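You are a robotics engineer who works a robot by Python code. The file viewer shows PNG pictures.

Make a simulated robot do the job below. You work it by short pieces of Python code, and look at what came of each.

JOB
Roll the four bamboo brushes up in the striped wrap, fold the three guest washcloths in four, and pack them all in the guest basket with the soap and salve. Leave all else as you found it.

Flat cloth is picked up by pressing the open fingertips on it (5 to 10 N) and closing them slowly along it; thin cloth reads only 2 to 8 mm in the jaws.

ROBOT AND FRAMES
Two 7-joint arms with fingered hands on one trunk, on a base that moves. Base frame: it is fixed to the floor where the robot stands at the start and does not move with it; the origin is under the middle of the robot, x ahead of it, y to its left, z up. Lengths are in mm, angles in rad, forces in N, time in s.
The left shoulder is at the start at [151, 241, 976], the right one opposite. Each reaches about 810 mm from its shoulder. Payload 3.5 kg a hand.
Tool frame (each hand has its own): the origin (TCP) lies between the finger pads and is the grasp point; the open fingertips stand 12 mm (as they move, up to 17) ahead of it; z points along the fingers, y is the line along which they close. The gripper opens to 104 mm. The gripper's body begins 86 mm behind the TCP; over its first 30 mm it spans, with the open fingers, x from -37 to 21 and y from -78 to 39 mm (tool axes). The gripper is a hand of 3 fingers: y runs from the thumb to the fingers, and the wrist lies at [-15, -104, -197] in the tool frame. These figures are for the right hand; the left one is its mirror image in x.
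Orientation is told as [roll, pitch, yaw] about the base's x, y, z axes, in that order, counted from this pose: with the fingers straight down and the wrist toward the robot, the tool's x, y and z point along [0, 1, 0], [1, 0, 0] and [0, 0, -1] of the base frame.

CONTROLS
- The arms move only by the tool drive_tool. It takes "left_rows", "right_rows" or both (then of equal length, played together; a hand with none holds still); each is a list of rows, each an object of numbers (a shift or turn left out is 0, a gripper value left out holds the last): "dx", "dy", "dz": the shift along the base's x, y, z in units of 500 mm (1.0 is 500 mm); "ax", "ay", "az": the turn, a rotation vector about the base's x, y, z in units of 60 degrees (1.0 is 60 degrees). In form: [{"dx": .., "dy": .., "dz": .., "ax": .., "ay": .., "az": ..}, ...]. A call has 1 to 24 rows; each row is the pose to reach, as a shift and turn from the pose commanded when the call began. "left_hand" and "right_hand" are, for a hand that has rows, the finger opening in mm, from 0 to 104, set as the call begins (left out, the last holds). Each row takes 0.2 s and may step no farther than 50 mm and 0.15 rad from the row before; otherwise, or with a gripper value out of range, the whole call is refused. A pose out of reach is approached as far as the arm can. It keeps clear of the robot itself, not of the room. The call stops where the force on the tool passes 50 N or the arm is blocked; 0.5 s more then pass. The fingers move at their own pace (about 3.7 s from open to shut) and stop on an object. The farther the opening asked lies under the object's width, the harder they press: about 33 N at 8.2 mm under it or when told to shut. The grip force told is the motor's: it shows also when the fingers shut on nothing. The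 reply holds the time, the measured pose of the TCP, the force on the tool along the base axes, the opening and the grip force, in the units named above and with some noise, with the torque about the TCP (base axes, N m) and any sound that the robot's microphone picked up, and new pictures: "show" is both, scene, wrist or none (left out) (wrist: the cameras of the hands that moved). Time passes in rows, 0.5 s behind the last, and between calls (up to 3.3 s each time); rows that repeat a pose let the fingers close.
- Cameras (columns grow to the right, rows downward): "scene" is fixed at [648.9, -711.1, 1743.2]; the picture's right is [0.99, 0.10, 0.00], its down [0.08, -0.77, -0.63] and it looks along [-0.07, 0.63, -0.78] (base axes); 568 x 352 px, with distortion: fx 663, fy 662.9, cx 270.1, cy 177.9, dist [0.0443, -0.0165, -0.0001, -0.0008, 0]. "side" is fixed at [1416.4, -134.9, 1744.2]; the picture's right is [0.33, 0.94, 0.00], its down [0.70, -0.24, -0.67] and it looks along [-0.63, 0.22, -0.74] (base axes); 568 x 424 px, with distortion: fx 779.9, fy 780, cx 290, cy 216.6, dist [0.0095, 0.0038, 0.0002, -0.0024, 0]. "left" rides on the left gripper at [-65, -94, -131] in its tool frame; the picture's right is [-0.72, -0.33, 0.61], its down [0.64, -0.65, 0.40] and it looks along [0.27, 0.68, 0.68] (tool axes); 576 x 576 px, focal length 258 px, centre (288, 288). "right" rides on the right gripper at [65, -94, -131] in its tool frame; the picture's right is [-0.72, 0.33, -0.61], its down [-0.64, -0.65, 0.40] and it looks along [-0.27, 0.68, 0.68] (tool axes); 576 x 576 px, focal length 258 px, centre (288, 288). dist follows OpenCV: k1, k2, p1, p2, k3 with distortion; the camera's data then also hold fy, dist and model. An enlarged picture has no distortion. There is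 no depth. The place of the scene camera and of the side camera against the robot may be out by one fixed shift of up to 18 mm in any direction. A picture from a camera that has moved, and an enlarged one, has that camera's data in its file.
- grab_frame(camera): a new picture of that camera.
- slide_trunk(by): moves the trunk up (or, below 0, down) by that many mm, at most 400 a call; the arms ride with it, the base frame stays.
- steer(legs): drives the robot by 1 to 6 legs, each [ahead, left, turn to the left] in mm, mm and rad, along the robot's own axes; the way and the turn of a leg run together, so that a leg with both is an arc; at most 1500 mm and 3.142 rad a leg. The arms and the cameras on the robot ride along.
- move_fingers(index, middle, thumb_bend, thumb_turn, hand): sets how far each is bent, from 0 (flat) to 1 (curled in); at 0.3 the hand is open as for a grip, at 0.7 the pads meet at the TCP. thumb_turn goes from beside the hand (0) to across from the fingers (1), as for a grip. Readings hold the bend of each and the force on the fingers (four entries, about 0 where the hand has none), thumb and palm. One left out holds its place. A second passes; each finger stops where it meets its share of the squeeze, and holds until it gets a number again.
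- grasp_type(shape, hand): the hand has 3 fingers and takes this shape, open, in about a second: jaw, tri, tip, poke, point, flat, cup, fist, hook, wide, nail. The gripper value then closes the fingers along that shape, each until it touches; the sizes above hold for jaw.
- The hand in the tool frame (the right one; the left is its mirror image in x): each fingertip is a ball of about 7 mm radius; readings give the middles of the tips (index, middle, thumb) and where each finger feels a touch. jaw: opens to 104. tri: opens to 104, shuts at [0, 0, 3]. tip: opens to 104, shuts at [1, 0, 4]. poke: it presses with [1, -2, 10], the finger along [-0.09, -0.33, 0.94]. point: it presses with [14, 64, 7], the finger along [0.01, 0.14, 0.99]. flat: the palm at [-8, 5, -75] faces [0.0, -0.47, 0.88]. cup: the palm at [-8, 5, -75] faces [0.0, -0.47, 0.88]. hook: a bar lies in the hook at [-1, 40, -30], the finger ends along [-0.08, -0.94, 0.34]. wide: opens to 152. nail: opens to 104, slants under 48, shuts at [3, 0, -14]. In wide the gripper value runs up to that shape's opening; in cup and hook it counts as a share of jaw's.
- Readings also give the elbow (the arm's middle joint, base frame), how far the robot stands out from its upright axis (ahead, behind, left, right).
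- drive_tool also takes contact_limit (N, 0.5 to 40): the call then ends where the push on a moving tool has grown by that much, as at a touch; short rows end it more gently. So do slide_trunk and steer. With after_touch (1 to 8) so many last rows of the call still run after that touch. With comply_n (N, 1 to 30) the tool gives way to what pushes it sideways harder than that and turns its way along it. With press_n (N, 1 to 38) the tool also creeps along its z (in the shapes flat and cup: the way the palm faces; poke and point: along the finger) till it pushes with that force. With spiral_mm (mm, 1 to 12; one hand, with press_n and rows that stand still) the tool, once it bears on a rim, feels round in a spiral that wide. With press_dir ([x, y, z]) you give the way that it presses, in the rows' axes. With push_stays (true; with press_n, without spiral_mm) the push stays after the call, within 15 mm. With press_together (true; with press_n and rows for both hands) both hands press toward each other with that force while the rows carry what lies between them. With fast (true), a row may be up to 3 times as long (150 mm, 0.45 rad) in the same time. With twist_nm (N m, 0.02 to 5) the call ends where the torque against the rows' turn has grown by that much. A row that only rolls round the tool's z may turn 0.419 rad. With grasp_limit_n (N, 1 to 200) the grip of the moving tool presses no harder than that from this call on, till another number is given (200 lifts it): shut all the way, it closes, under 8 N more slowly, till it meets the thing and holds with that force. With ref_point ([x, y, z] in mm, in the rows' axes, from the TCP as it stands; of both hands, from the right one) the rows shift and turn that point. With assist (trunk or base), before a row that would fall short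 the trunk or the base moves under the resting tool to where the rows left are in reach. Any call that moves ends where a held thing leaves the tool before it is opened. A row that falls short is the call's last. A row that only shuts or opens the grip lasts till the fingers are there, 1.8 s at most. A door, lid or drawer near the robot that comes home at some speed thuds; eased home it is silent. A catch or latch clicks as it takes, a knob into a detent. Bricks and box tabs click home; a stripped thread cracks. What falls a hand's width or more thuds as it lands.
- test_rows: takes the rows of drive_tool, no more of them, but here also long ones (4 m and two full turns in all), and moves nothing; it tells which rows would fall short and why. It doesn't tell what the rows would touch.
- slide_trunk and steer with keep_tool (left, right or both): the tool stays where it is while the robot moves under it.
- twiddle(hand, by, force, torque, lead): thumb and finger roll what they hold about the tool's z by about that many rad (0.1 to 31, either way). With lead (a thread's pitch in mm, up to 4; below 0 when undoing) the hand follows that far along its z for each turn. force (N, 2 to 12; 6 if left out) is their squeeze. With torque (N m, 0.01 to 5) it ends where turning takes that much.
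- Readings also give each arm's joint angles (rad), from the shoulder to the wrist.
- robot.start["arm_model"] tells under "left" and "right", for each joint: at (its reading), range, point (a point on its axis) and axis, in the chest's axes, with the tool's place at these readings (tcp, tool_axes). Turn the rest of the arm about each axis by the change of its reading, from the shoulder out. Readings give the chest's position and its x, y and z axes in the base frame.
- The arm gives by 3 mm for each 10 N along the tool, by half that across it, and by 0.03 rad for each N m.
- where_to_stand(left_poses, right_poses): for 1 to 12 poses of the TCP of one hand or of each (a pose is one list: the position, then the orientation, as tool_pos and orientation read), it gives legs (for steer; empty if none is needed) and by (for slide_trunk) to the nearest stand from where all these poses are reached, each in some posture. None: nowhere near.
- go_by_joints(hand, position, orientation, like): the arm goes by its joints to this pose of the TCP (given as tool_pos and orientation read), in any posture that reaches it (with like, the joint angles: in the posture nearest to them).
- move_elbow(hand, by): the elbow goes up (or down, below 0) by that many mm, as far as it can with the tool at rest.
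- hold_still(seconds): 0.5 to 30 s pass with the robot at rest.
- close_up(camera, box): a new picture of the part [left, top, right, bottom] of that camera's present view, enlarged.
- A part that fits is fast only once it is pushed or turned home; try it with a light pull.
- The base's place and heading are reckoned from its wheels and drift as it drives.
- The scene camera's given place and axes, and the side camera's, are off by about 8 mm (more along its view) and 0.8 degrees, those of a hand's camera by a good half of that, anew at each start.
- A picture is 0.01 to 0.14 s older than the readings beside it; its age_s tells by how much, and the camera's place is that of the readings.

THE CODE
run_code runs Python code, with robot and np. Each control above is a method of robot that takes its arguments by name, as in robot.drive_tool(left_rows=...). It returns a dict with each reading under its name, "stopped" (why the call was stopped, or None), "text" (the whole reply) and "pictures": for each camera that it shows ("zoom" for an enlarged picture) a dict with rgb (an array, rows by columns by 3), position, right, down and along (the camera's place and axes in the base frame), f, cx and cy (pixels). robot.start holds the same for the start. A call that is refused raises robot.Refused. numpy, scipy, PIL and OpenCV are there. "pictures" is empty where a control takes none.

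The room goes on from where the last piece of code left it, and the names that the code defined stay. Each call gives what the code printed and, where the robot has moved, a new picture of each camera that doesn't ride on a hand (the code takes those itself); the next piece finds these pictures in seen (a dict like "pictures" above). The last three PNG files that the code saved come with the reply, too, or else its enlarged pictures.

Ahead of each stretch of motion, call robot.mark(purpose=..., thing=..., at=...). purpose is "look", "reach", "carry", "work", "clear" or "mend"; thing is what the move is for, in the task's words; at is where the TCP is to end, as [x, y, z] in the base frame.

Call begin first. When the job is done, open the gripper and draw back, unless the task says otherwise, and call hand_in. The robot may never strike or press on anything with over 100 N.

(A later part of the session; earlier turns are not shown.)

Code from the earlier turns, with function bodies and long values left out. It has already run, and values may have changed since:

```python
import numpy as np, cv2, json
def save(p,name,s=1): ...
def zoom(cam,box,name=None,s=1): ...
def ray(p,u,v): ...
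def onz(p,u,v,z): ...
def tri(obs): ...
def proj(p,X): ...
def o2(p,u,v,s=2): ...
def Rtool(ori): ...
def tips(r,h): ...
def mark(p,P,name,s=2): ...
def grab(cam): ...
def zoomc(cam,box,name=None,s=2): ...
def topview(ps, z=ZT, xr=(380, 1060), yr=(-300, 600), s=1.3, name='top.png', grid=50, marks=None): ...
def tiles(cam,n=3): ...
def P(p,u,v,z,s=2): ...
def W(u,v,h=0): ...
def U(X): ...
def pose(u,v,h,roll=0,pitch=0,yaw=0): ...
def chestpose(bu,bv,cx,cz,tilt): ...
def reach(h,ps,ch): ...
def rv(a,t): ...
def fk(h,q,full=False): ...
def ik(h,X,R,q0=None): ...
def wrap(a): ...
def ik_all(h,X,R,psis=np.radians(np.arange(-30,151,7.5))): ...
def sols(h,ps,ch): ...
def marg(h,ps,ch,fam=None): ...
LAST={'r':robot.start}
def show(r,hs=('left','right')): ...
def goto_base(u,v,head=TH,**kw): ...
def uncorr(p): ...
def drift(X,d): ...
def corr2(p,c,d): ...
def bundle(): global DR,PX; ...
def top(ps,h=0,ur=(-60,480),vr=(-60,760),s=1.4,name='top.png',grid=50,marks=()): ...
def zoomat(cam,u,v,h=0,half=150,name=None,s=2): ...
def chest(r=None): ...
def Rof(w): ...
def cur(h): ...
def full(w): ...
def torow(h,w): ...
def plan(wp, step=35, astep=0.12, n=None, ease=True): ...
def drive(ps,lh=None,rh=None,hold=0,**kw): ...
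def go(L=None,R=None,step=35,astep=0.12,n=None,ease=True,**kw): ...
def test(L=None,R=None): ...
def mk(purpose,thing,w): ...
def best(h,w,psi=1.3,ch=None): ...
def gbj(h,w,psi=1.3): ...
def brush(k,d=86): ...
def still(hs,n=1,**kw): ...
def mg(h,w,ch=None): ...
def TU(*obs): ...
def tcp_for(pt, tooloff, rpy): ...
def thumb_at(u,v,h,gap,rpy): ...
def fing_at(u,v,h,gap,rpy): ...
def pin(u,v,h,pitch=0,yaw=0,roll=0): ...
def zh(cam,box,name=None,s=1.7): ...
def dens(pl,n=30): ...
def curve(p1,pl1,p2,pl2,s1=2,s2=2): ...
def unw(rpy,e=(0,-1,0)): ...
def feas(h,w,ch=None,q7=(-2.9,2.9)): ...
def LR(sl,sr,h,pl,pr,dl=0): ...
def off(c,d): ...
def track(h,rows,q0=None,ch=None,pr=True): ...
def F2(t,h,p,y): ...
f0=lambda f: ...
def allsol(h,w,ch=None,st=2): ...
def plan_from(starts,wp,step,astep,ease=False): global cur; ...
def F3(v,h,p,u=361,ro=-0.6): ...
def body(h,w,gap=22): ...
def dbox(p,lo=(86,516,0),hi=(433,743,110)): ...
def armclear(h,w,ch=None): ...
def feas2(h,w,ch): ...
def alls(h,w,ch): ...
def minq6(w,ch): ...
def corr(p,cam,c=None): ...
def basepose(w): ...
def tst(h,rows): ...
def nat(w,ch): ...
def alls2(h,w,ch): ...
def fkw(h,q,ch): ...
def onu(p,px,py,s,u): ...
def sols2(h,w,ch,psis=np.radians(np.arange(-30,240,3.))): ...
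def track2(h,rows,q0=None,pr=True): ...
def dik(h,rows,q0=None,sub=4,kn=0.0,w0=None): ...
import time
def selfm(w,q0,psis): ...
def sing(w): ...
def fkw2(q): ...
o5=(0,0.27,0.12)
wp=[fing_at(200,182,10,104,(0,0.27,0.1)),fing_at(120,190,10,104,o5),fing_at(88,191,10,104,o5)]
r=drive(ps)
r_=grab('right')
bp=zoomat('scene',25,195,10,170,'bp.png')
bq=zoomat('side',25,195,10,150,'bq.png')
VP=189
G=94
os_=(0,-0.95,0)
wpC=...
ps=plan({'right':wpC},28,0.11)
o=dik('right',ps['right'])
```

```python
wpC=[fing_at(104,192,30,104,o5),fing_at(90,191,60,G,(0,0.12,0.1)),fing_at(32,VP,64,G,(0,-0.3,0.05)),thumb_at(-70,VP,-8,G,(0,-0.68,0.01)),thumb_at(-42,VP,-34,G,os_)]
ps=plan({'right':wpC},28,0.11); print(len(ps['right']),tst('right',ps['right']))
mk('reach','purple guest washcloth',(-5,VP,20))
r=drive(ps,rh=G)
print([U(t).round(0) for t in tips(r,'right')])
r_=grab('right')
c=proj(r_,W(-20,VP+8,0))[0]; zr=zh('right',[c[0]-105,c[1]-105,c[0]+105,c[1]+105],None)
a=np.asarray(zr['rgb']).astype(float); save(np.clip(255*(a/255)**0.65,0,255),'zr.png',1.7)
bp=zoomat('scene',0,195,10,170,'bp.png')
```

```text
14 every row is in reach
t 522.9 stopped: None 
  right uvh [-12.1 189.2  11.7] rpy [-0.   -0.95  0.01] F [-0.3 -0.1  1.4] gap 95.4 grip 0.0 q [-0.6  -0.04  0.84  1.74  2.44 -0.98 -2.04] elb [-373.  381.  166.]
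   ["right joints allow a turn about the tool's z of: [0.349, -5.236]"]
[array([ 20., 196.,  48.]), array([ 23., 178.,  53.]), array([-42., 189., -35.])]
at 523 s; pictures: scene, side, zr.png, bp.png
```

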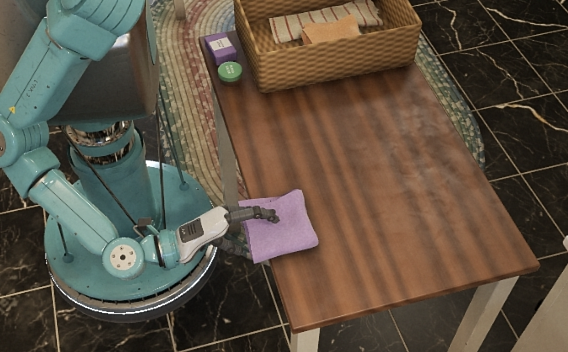

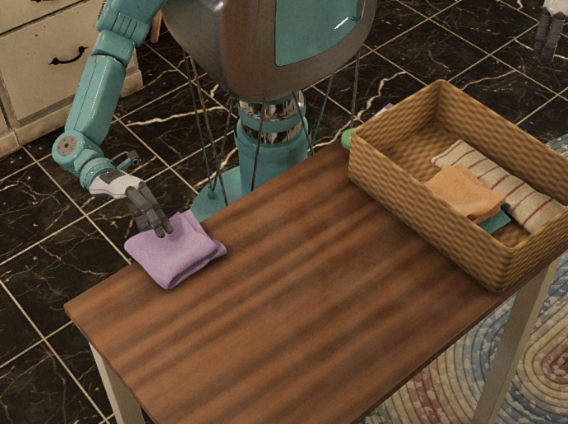

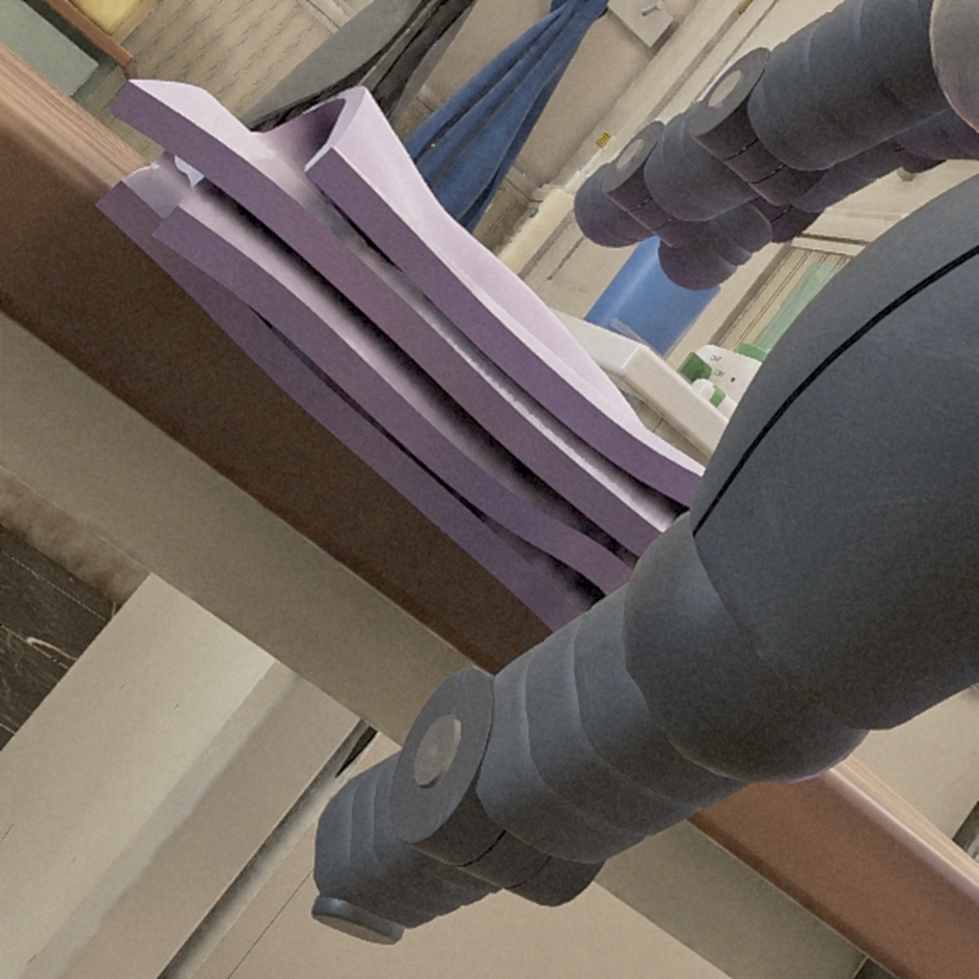

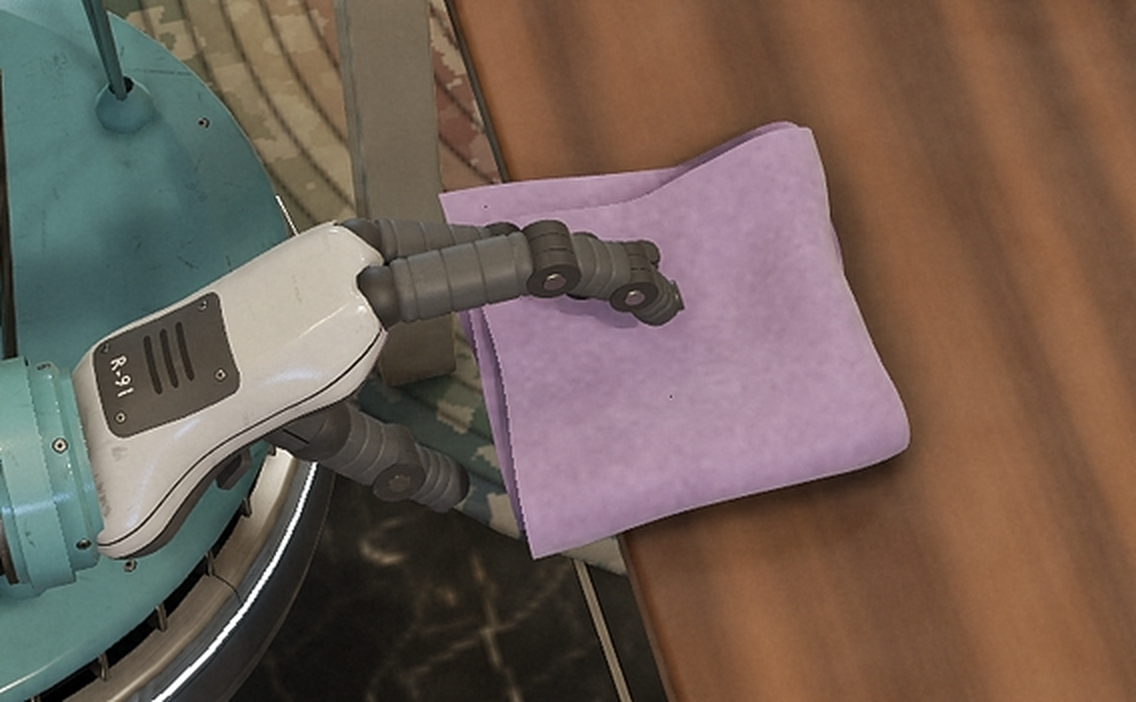

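```python
T=[(-34,-35),(-25,-34),(-17,-32),(-13.5,-29),(-13,-26),(-13,-23),(-13,-20),(-13,-16),(-13,-11),(-13,-6),(-13,-2),(-12.5,1),(-12,4),(-11,7),(-10,9.5),(-8.5,11.5),(-7,13),(-7,13),(-7,13)]
rows=[full(thumb_at(u,VP,h,max(0,95-5.6*(i+1)),os_)) for i,(u,h) in enumerate(T)]
print(tst('right',rows))
r=drive({'right':rows},rh=0,grasp_limit_n=15)
print([U(t).round(0) for t in tips(r,'right')])
r_=grab('right')
c=proj(r_,W(-18,VP+12,16))[0]; zr=zh('right',[c[0]-100,c[1]-100,c[0]+100,c[1]+100],None)
a=np.asarray(zr['rgb']).astype(float); save(np.clip(255*(a/255)**0.65,0,255),'zr.png',1.7)
bp=zoomat('scene',0,195,10,170,'bp.png')
```

```text
every row is in reach
t 527.2 stopped: None 
  right uvh [ -4.3 188.9  21.5] rpy [-0.   -0.95 -0.  ] F [ 0.8 -1.2  2.3] gap 31.7 grip 14.7 q [-0.62 -0.03  0.82  1.79  2.46 -0.92 -2.04] elb [-378.  377.  170.]
   ["right joints allow a turn about the tool's z of: [0.349, -5.061]"]
[array([ 30., 195.,  61.]), array([  3., 177.,  21.]), array([-12., 188.,   6.])]
at 528 s; pictures: scene, side, zr.png, bp.png
```

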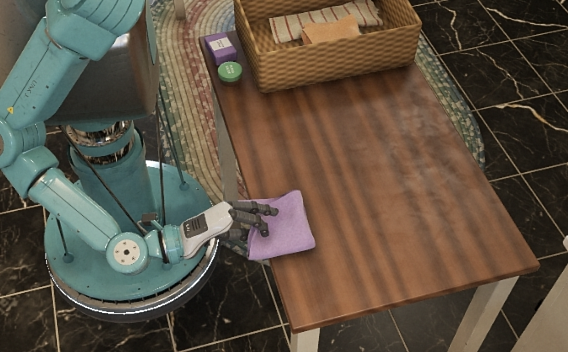

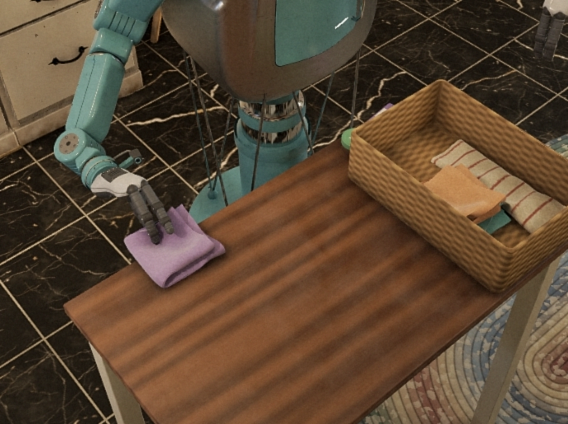

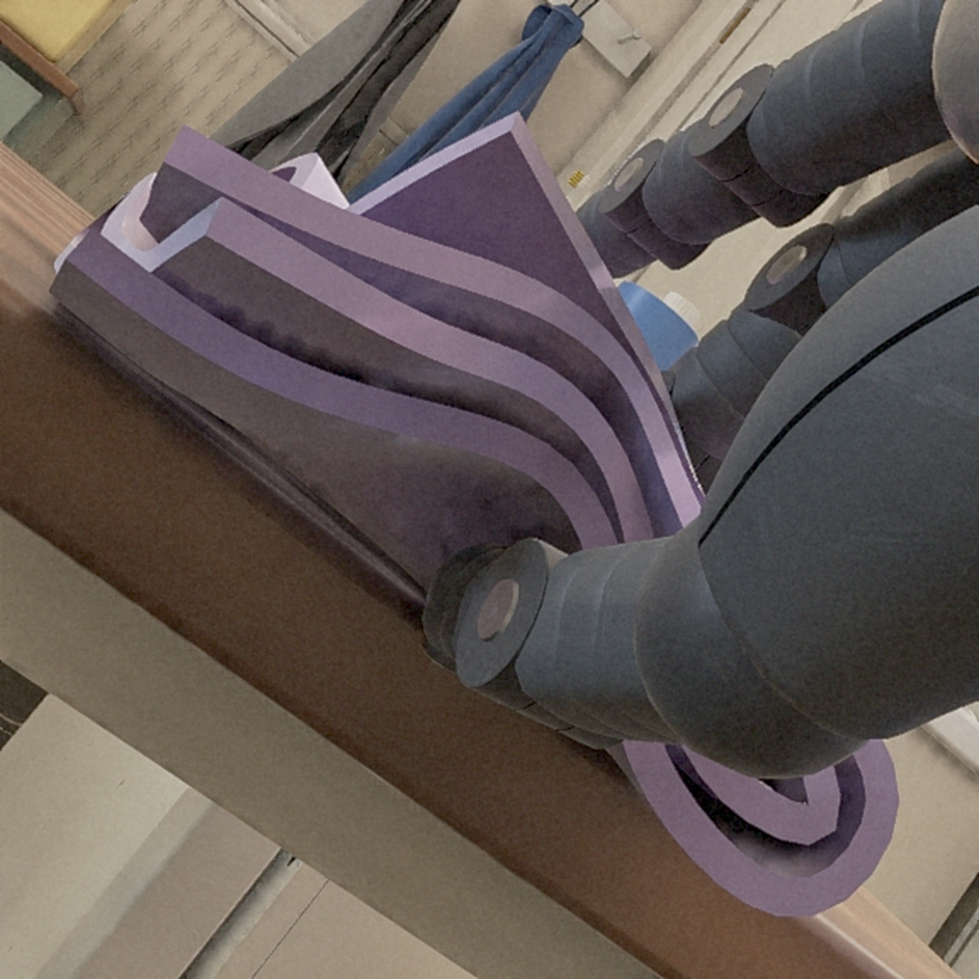

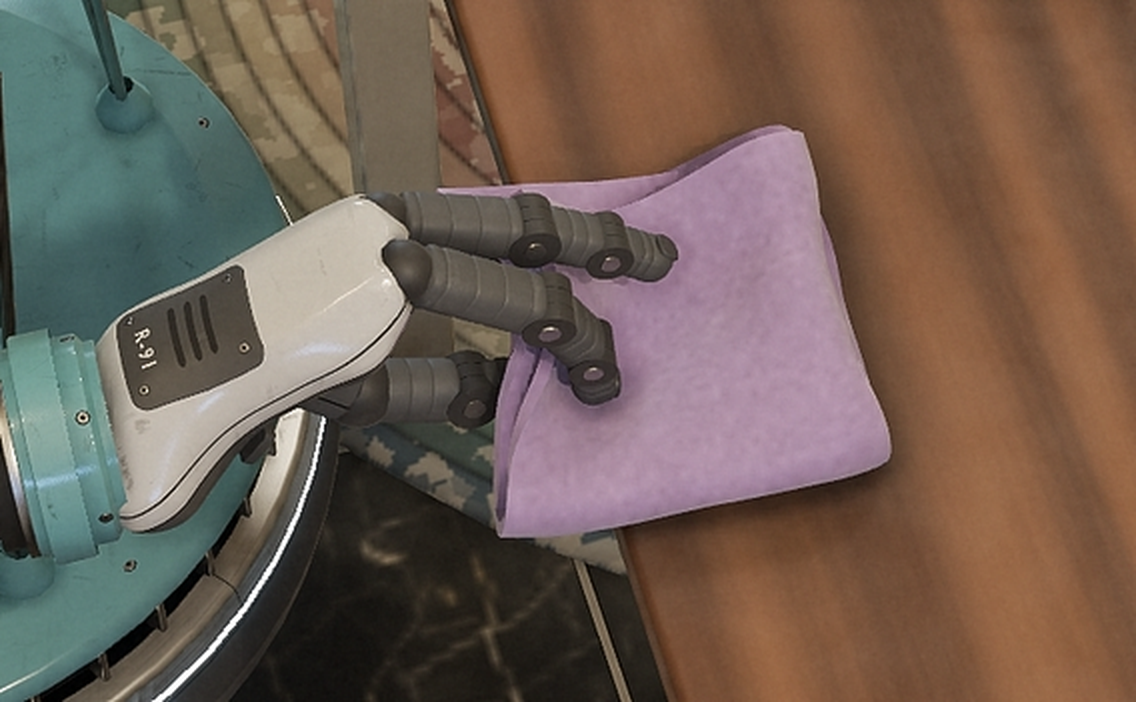

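```python
print('\n'.join(l for l in r['text'].split('\n') if l.startswith('right') or not l.startswith(('left','chest','trunk','robot','stands'))))
r_=grab('right'); save(r_,'r_.png',1.6); bq=zoomat('side',0,190,40,110,'bq.png')
```

```text
clock: 527.2
right_tool_pos: [547.5, -59.3, 766.5]
right_orientation: [-0.004, -0.948, 0.372]
right_wrist_force: [1.2, -0.8, 2.3]
right_mean force: [1.02, -1.07, 1.9]
right_ft_torque: [-0.08, 0.08, 0.12]
right_finger_gap: 31.7
right_finger_force: 14.7
right_shape: jaw
right_bend: [0.34, 0.7, 0.63, 1.0]
right_finger forces: [0.0, 0.0, 0.0, 0.0, 0.0, 0.0]
right_fingertips: [[6.0, 52.1, 4.8], [-11.6, 4.4, 6.3], [-1.3, -16.8, 2.7]]
right_joint angles: [-0.618, -0.031, 0.819, 1.789, 2.459, -0.923, -2.04]
right_elbow: [131.0, -20.0, 915.0]
right joints allow a turn about the tool's z of: [0.349, -5.061]
at 528 s; pictures: r_.png, bq.png
```

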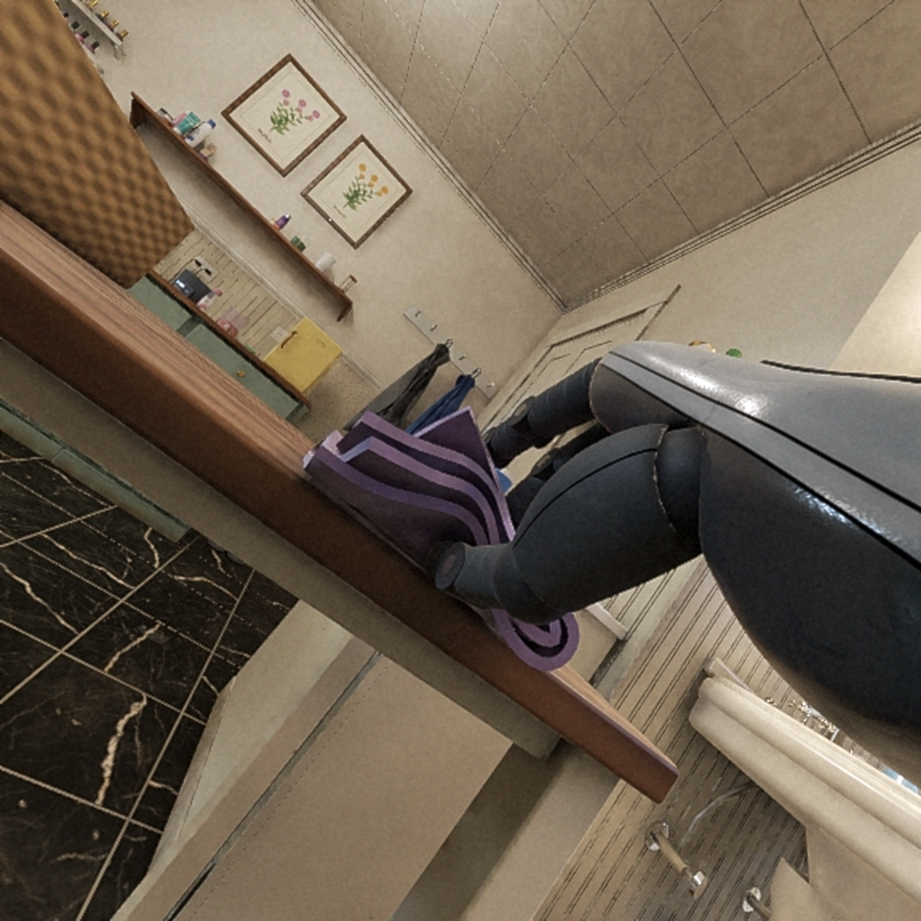

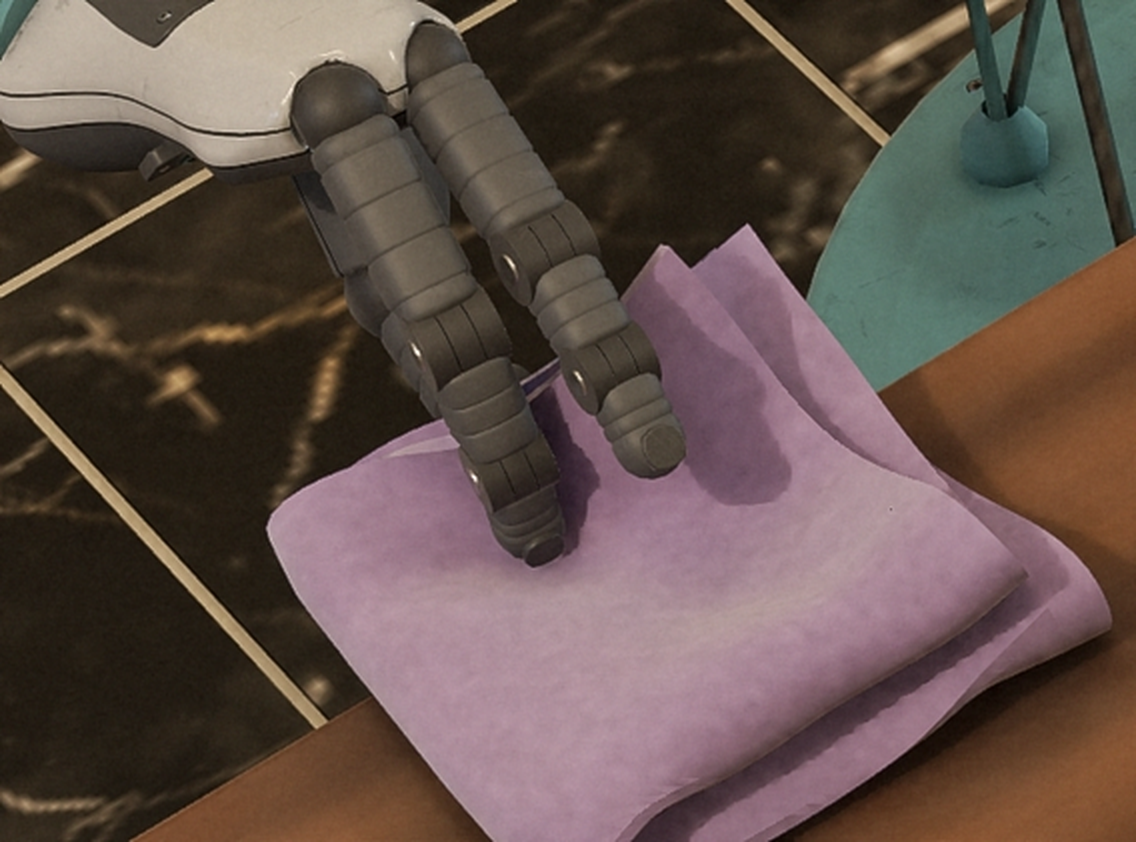

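```python
mk('mend','purple guest washcloth',cur('right'))
r=robot.move_fingers(index=0.72,hand='right'); LAST['r']=r
print('\n'.join(l for l in r['text'].split('\n') if l.startswith('right') or not l.startswith(('left','chest','trunk','robot','stands'))))
bq=zoomat('side',0,190,40,110,'bq.png')
```

```text
clock: 528.8
right_tool_pos: [547.6, -59.4, 766.5]
right_orientation: [-0.005, -0.949, 0.373]
right_wrist_force: [1.1, -1.1, 2.2]
right_mean force: [1.37, -1.0, 2.6]
right_ft_torque: [-0.07, 0.06, 0.13]
right_finger_gap: 11.8
right_finger_force: 0.1
right_shape: fingers
right_bend: [0.64, 0.69, 0.64, 1.0]
right_finger forces: [0.1, 0.0, 0.0, 0.0, 0.0, 0.0]
right_fingertips: [[7.4, 14.0, 4.8], [-13.0, 5.5, 5.9], [1.3, -11.9, 2.2]]
right_joint angles: [-0.618, -0.031, 0.819, 1.789, 2.459, -0.925, -2.042]
right_elbow: [132.0, -20.0, 915.0]
at 529 s; pictures: scene, side, bq.png
```

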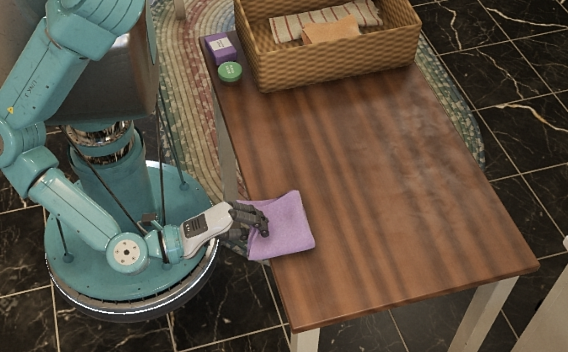

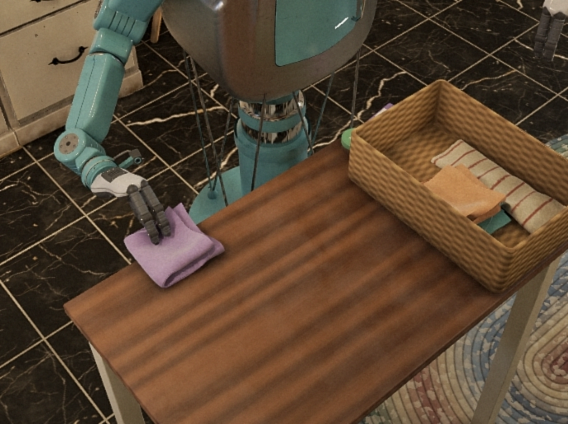

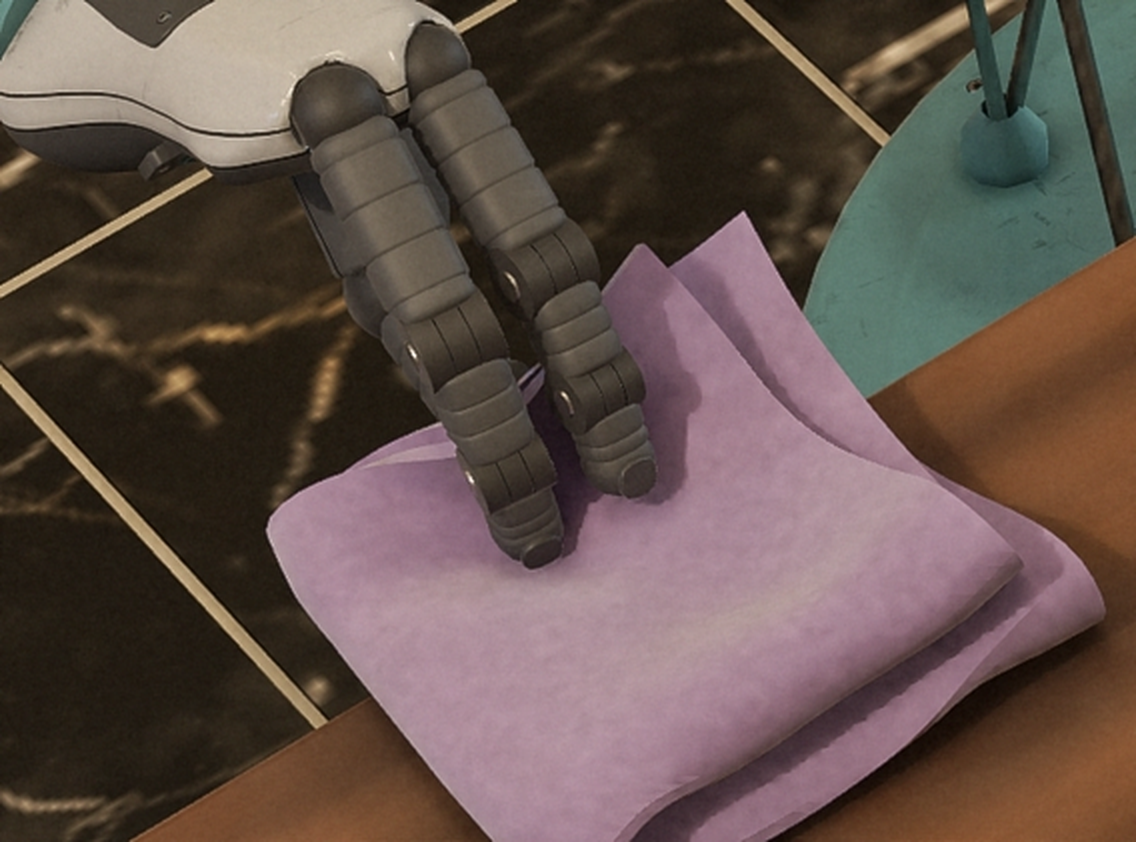

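```python
r=still(['right'],2,right_hand=0,grasp_limit_n=15)
print('\n'.join(l for l in r['text'].split('\n') if l.startswith('right_f') or l.startswith('right_b') or l.startswith('right_s')))
r_=grab('right')
c=proj(r_,W(-18,VP+12,16))[0]; zr=zh('right',[c[0]-100,c[1]-100,c[0]+100,c[1]+100],None)
a=np.asarray(zr['rgb']).astype(float); save(np.clip(255*(a/255)**0.65,0,255),'zr.png',1.7)
bq=zoomat('side',0,190,40,110,'bq.png')
wpE=[(22,VP,70,0,-0.78,0),(85,VP+3,125,0,-0.48,0),(190,240,165,0,-0.28,0),(290,390,215,0,-0.33,0),(330,520,240,0,-0.42,0),(343,600,232,0,-0.5,0)]
rowsE=plan({'right':wpE},[22,30,38,44,44,36],0.1)['right']; o=dik('right',rowsE)
for w,x in zip(rowsE,o): print(np.round(w[:3]),np.round(w[4:],2),x[0].round(2),round(x[1],2),x[4].round())
print(len(rowsE),tst('right',rowsE))
```

```text
t 529.5 stopped: None 
  right uvh [ -4.3 188.6  21.4] rpy [-0.   -0.95 -0.  ] F [ 0.5 -2.   2.1] gap 5.4 grip 14.5 q [-0.62 -0.03  0.82  1.79  2.46 -0.92 -2.04] elb [-378.  377.  170.]
right_ft_torque: [-0.07, 0.12, 0.13]
right_finger_gap: 5.4
right_finger_force: 14.5
right_shape: jaw
right_bend: [0.68, 0.69, 0.64, 1.0]
right_finger forces: [0.0, 0.0, 0.0, 0.0, 0.0, 0.0]
right_fingertips: [[6.4, 10.1, 3.6], [-11.4, 5.2, 6.8], [0.8, -13.0, 1.3]]
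[  0. 189.  34.] [-0.91 -0.  ] [-0.66 -0.01  0.81  1.87  2.43 -0.84 -1.98] 0.08 [-386.  372.  179.]
[  7. 189.  48.] [-0.87 -0.  ] [-0.71  0.02  0.79  1.97  2.4  -0.74 -1.89] 0.1 [-396.  361.  191.]
[ 17. 189.  63.] [-0.81 -0.  ] [-0.77  0.09  0.77  2.06  2.35 -0.61 -1.78] 0.13 [-406.  342.  206.]
[ 29. 189.  79.] [-0.74  0.  ] [-0.86  0.21  0.74  2.17  2.29 -0.44 -1.64] 0.17 [-415.  308.  230.]
[ 46. 190.  96.] [-0.65  0.  ] [-1.02  0.43  0.72  2.27  2.25 -0.18 -1.45] 0.26 [-413.  245.  278.]
[ 67. 191. 113.] [-0.55  0.  ] [-1.15  0.74  0.81  2.36  2.35  0.11 -1.31] 0.31 [-369.  169.  327.]
[ 91. 193. 128.] [-0.46  0.  ] [-1.15  0.84  1.04  2.44  2.76  0.2  -1.54] 0.41 [-339.  143.  339.]
[122. 202. 141.] [-0.38  0.  ] [-1.15  0.91  1.2   2.51  2.86  0.41 -1.8 ] 0.26 [-324.  131.  347.]
[157. 219. 153.] [-0.31  0.  ] [-1.15  1.05  1.23  2.51  2.86  0.8  -2.04] 0.39 [-292.  114.  356.]
[189. 239. 165.] [-0.28  0.  ] [-1.15  1.29  1.16  2.51  2.86  0.99 -2.03] 0.24 [-227.   93.  370.]
[216. 265. 177.] [-0.28  0.  ] [-1.15  1.46  1.14  2.51  2.86  1.04 -1.93] 0.17 [-176.   88.  381.]
[242. 300. 190.] [-0.29  0.  ] [-1.14  1.64  1.12  2.51  2.86  1.1  -1.8 ] 0.18 [-124.   92.  394.]
[265. 339. 201.] [-0.31  0.  ] [-1.05  1.82  1.04  2.51  2.86  1.17 -1.64] 0.18 [-74. 105. 413.]
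[285. 378. 212.] [-0.32  0.  ] [-0.95  2.01  0.94  2.48  2.86  1.21 -1.47] 0.19 [-29. 128. 442.]
[300. 415. 221.] [-0.34  0.  ] [-0.88  2.19  0.88  2.44  2.86  1.24 -1.32] 0.18 [  7. 160. 472.]
[313. 454. 231.] [-0.37  0.  ] [-0.89  2.34  0.91  2.41  2.86  1.28 -1.23] 0.15 [ 36. 193. 489.]
[323. 492. 238.] [-0.4  0. ] [-1.06  2.41  1.11  2.36  2.86  1.4  -1.29] 0.2 [ 61. 213. 468.]
[331. 524. 240.] [-0.42  0.  ] [-1.15  2.47  1.38  2.37  2.86  1.62 -1.4 ] 0.26 [ 76. 227. 448.]
[336. 553. 239.] [-0.45  0.  ] [-1.15  2.57  1.39  2.32  2.86  1.67 -1.38] 0.1 [ 89. 251. 452.]
[341. 578. 236.] [-0.48  0.  ] [-1.15  2.57  1.42  2.27  2.86  1.76 -1.4 ] 0.09 [ 89. 251. 452.]
[343. 600. 232.] [-0.5  0. ] [-1.15  2.57  1.42  2.24  2.86  1.83 -1.39] 0.07 [ 89. 251. 452.]
21 right hand would fall short: row 6 (row 6: joint 1 at its end (1 is at the shoulder); short by 9.0 mm and 0.035 rad; another posture of the arm reaches the last pose; with assist the robot looks for a
at 530 s; pictures: scene, side, zr.png, bq.png
```

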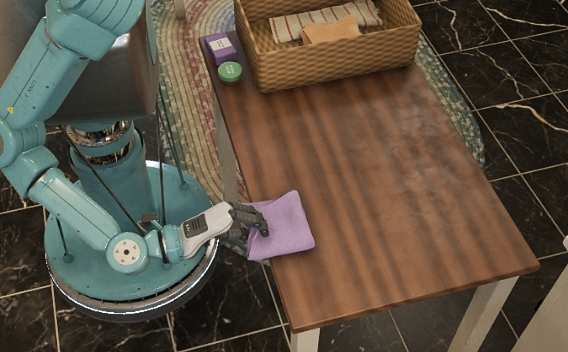

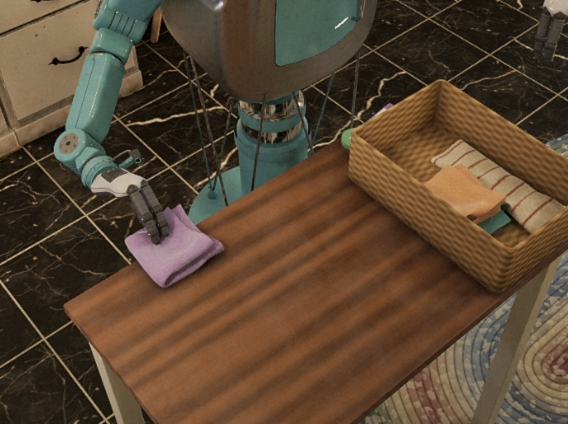

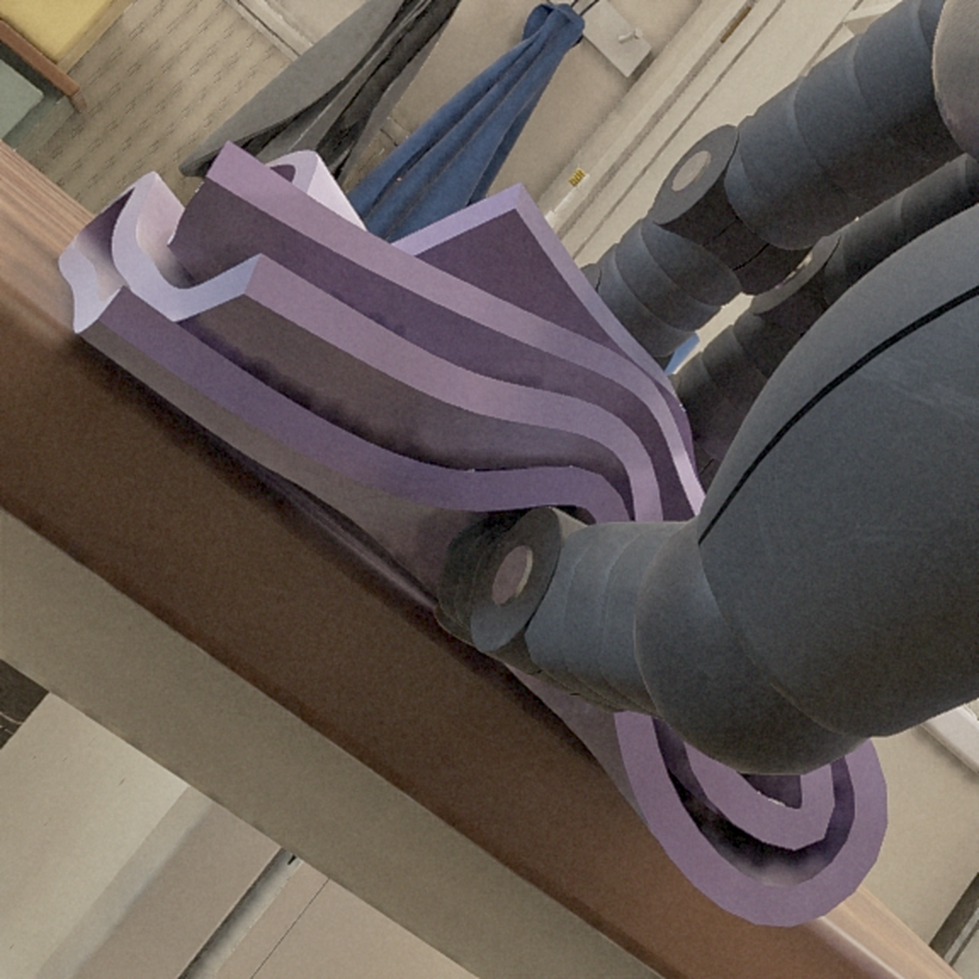

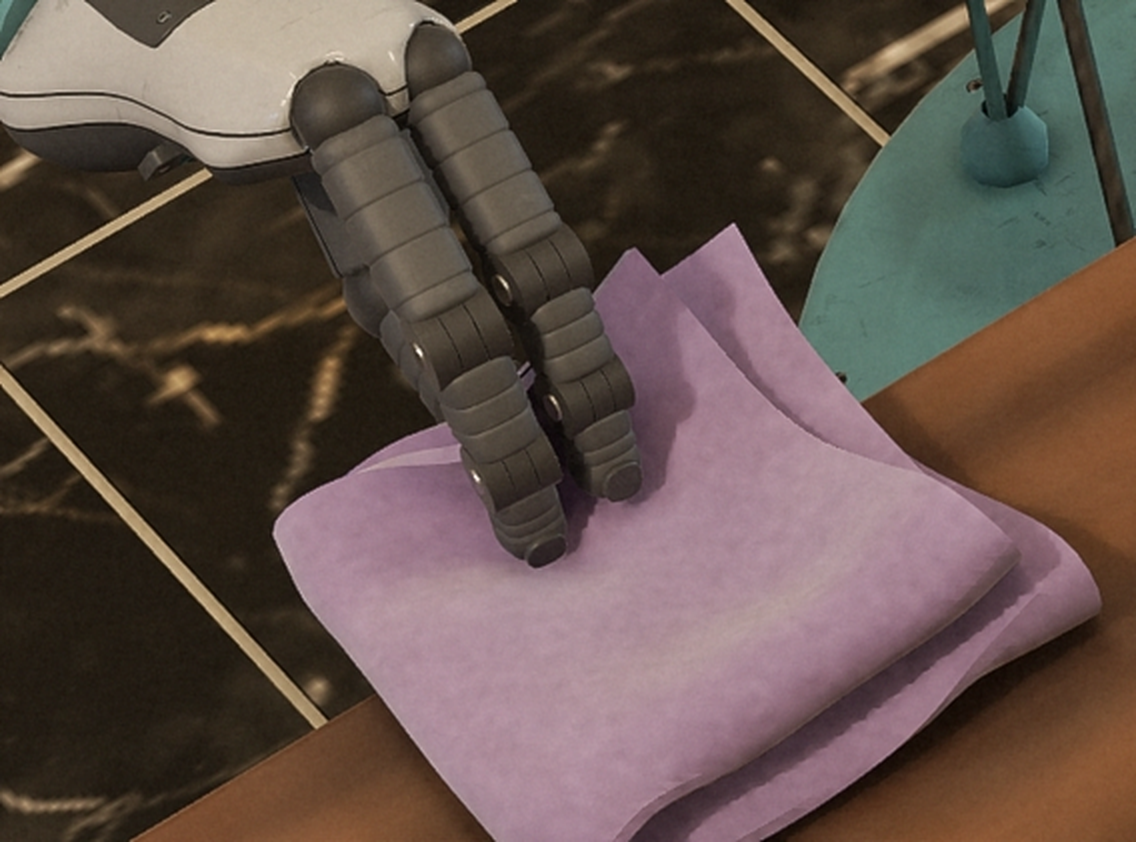

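```python
ch=chest(); w0=cur('right'); qn=np.array(LAST['r']['right_joint angles'])
ss=[s for s in sols2('right',w0,ch) if s[1][5]<0 and s[1][1]<1.57]; s0=min(ss,key=lambda s:np.sum((s[1]-qn)**2)); ps0=np.degrees(s0[0]); print(ps0)
qhi=min(ss,key=lambda s:abs(np.degrees(s[0])-ps0-9))[1]
t0=time.time(); rng=np.random.default_rng(1); res=[]
while time.time()-t0<45:
    a=(rng.uniform(25,55),VP+rng.uniform(-12,5),rng.uniform(62,72),0,rng.uniform(-0.9,-0.55),rng.uniform(0,0.3))
    b=(rng.uniform(110,190),rng.uniform(160,230),rng.uniform(112,122),0,rng.uniform(-0.7,-0.1),rng.uniform(0.1,0.6))
    c=(rng.uniform(240,310),rng.uniform(260,350),rng.uniform(130,175),0,rng.uniform(-0.5,-0.1),rng.uniform(0.1,0.5))
    wp=[a,b,c,(328,470,228,0,-0.38,c[5]*0.4),(343,600,232,0,-0.5,0)]
    rows=plan({'right':wp},[22,32,40,44,40],0.1)['right']; o=dik('right',rows,sub=2)
    q=o[-1][0]
    if q[5]<0 and q[1]<1.57 and max(x[3] for x in o)<0.01:
        o2_=dik('right',rows,q0=qhi,sub=2); q2=o2_[-1][0]
        res.append((q2[5]<0 and q2[1]<1.57 and max(x[3] for x in o2_)<0.01,min(x[2] for x in o),max(x[1] for x in o),max(x[0][5] for x in o),o[-1][4].round(),len(rows),wp))
print(len(res)); res.sort(key=lambda x:(not x[0],x[2]-x[1]))
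for g in res[:8]: print(g[0],round(g[1],2),round(g[2],2),round(g[3],2),g[4],g[5],np.round(g[6][:3],2).tolist())
```

```text
51.0
0
at 530 s; pictures: none, as the robot has not moved
```

```python
for p_ in (15,24,33,42): 
    s=min(ss,key=lambda s:abs(np.degrees(s[0])-p_)); print(p_,s[1].round(2),round(s[2],2),U(s[3]).round())
qa_=min(ss,key=lambda s:abs(np.degrees(s[0])-27))[1]; qhi=min(ss,key=lambda s:abs(np.degrees(s[0])-39))[1]
t0=time.time(); rng=np.random.default_rng(2); res=[]; n_=0
while time.time()-t0<45:
    n_+=1
    a=(rng.uniform(25,55),VP+rng.uniform(-12,5),rng.uniform(62,72),0,rng.uniform(-0.9,-0.5),rng.uniform(-0.15,0.2))
    b=(rng.uniform(110,190),rng.uniform(160,230),rng.uniform(112,122),0,rng.uniform(-0.6,-0.05),rng.uniform(-0.2,0.4))
    c=(rng.uniform(240,310),rng.uniform(260,350),rng.uniform(130,175),0,rng.uniform(-0.5,-0.1),rng.uniform(-0.1,0.3))
    wp=[a,b,c,(328,470,228,0,-0.38,c[5]*0.4),(343,600,232,0,-0.5,0)]
    rows=plan({'right':wp},[22,32,40,44,40],0.1)['right']; o=dik('right',rows,q0=qa_,sub=2)
    q=o[-1][0]
    if q[5]<0 and q[1]<1.57 and max(x[3] for x in o)<0.01:
        o2_=dik('right',rows,q0=qhi,sub=2); q2=o2_[-1][0]
        res.append((q2[5]<0 and q2[1]<1.57 and max(x[3] for x in o2_)<0.01,min(x[2] for x in o),max(x[1] for x in o),max(x[0][5] for x in o),o[-1][4].round(),len(rows),wp,min(x[4][2] for x in o)))
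print(n_,len(res),sum(x[0] for x in res)); res.sort(key=lambda x:(not x[0],x[2]-x[1]))
for g in res[:8]: print(g[0],round(g[1],2),round(g[2],2),round(g[3],2),g[4],g[5],round(g[7]),np.round(g[6][:3],2).tolist())
```

```text
15 [-0.22 -0.26  1.29  1.79  1.95 -1.33 -1.72] 0.14 [-283.  440.  116.]
24 [-0.33 -0.22  1.16  1.79  2.06 -1.21 -1.77] 0.18 [-312.  430.  128.]
33 [-0.44 -0.17  1.04  1.79  2.18 -1.1  -1.84] 0.23 [-338.  415.  141.]
42 [-0.54 -0.1   0.92  1.79  2.32 -1.   -1.94] 0.3 [-360.  397.  156.]
1237 363 9
True 0.23 0.17 -0.88 [ 21. 430. 166.] 22 131 [[37.76, 189.73, 63.74, 0.0, -0.7, 0.09], [177.51, 194.67, 115.27, 0.0, -0.53, 0.12], [260.71, 335.79, 174.47, 0.0, -0.34, 0.13]]
True 0.21 0.16 -0.96 [ 17. 436. 164.] 23 134 [[38.3, 193.65, 63.26, 0.0, -0.61, 0.12], [120.72, 226.65, 114.73, 0.0, -0.56, 0.36], [307.96, 306.19, 140.54, 0.0, -0.48, 0.28]]
True 0.22 0.18 -0.86 [  5. 456. 158.] 23 113 [[38.61, 187.84, 62.42, 0.0, -0.62, 0.04], [155.97, 167.14, 115.51, 0.0, -0.56, -0.06], [258.37, 314.36, 155.03, 0.0, -0.47, 0.19]]
True 0.2 0.18 -0.86 [  7. 452. 159.] 22 113 [[34.35, 189.67, 64.74, 0.0, -0.69, -0.0], [133.75, 163.83, 121.69, 0.0, -0.57, 0.11], [272.61, 342.15, 153.78, 0.0, -0.46, 0.14]]
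True 0.23 0.21 -0.96 [ 24. 425. 168.] 23 134 [[35.82, 182.89, 70.8, 0.0, -0.78, 0.11], [114.54, 209.33, 118.6, 0.0, -0.38, 0.3], [286.28, 280.34, 153.49, 0.0, -0.49, 0.11]]
True 0.19 0.2 -0.86 [ 17. 437. 163.] 20 123 [[47.57, 191.06, 70.24, 0.0, -0.6, 0.0], [113.79, 205.1, 112.26, 0.0, -0.55, 0.05], [248.45, 300.68, 168.3, 0.0, -0.43, 0.22]]
True 0.17 0.19 -0.89 [  1. 462. 157.] 23 109 [[46.65, 181.22, 65.87, 0.0, -0.5, 0.03], [120.28, 216.47, 121.86, 0.0, -0.43, 0.13], [281.1, 310.3, 136.08, 0.0, -0.46, 0.06]]
True 0.15 0.19 -0.87 [ -9. 479. 156.] 22 103 [[36.62, 188.55, 70.71, 0.0, -0.57, 0.04], [179.19, 191.68, 114.04, 0.0, -0.59, -0.02], [264.2, 269.71, 158.24, 0.0, -0.5, -0.03]]
at 530 s; pictures: none, as the robot has not moved
```

```python
mk('carry','purple guest washcloth',(255,602,85))
r=robot.move_elbow(hand='right',by=-38.); show(r,['right'])
wp=[(38,190,64,0,-0.68,0.09),(165,198,116,0,-0.53,0.16),(268,330,174,0,-0.38,0.15),(322,470,232,0,-0.4,0.06),(335,602,232,0,-0.5,0)]
rows=plan({'right':wp},[22,32,40,44,40],0.1)['right']; o=dik('right',rows); t_=tst('right',rows[:24])
print(len(rows),t_,o[-1][0].round(2),o[-1][4].round(),round(max(x[0][5] for x in o),2))
if t_.startswith('every') and o[-1][0][5]<0 and len(rows)<=24:
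    r=drive({'right':rows})
    r_=grab('right'); save(r_,'r_.png',1.6)
    l_=grab('left'); c=proj(l_,W(330,600,140))[0]; zl=zh('left',[c[0]-90,c[1]-90,c[0]+90,c[1]+90],'zl.png')
    bq=zoomat('side',320,600,130,170,'bq.png')
```

```text
t 530.4 stopped: None 
  right uvh [ -4.6 188.5  21.8] rpy [-0.   -0.95 -0.  ] F [ 0.3 -1.1  1.9] gap 5.1 grip 15.1 q [-0.53 -0.1   0.92  1.79  2.31 -1.01 -1.93] elb [-359.  398.  155.]
21 every row is in reach [ 0.96  0.1  -0.82  1.92 -0.21 -1.6   0.81] [ 52. 381. 192.] -0.24
t 535.0 stopped: None 
  right uvh [335.5 601.8 231.5] rpy [-0.   -0.51  0.01] F [ 0.2 -0.9  0.5] gap 4.2 grip 15.1 q [ 0.97  0.12 -0.84  1.92 -0.19 -1.59  0.83] elb [ 53. 376. 195.]
   ["right joints allow a turn about the tool's z of: [1.222, -4.014]"]
at 536 s; pictures: scene, side, r_.png, zl.png, bq.png
```

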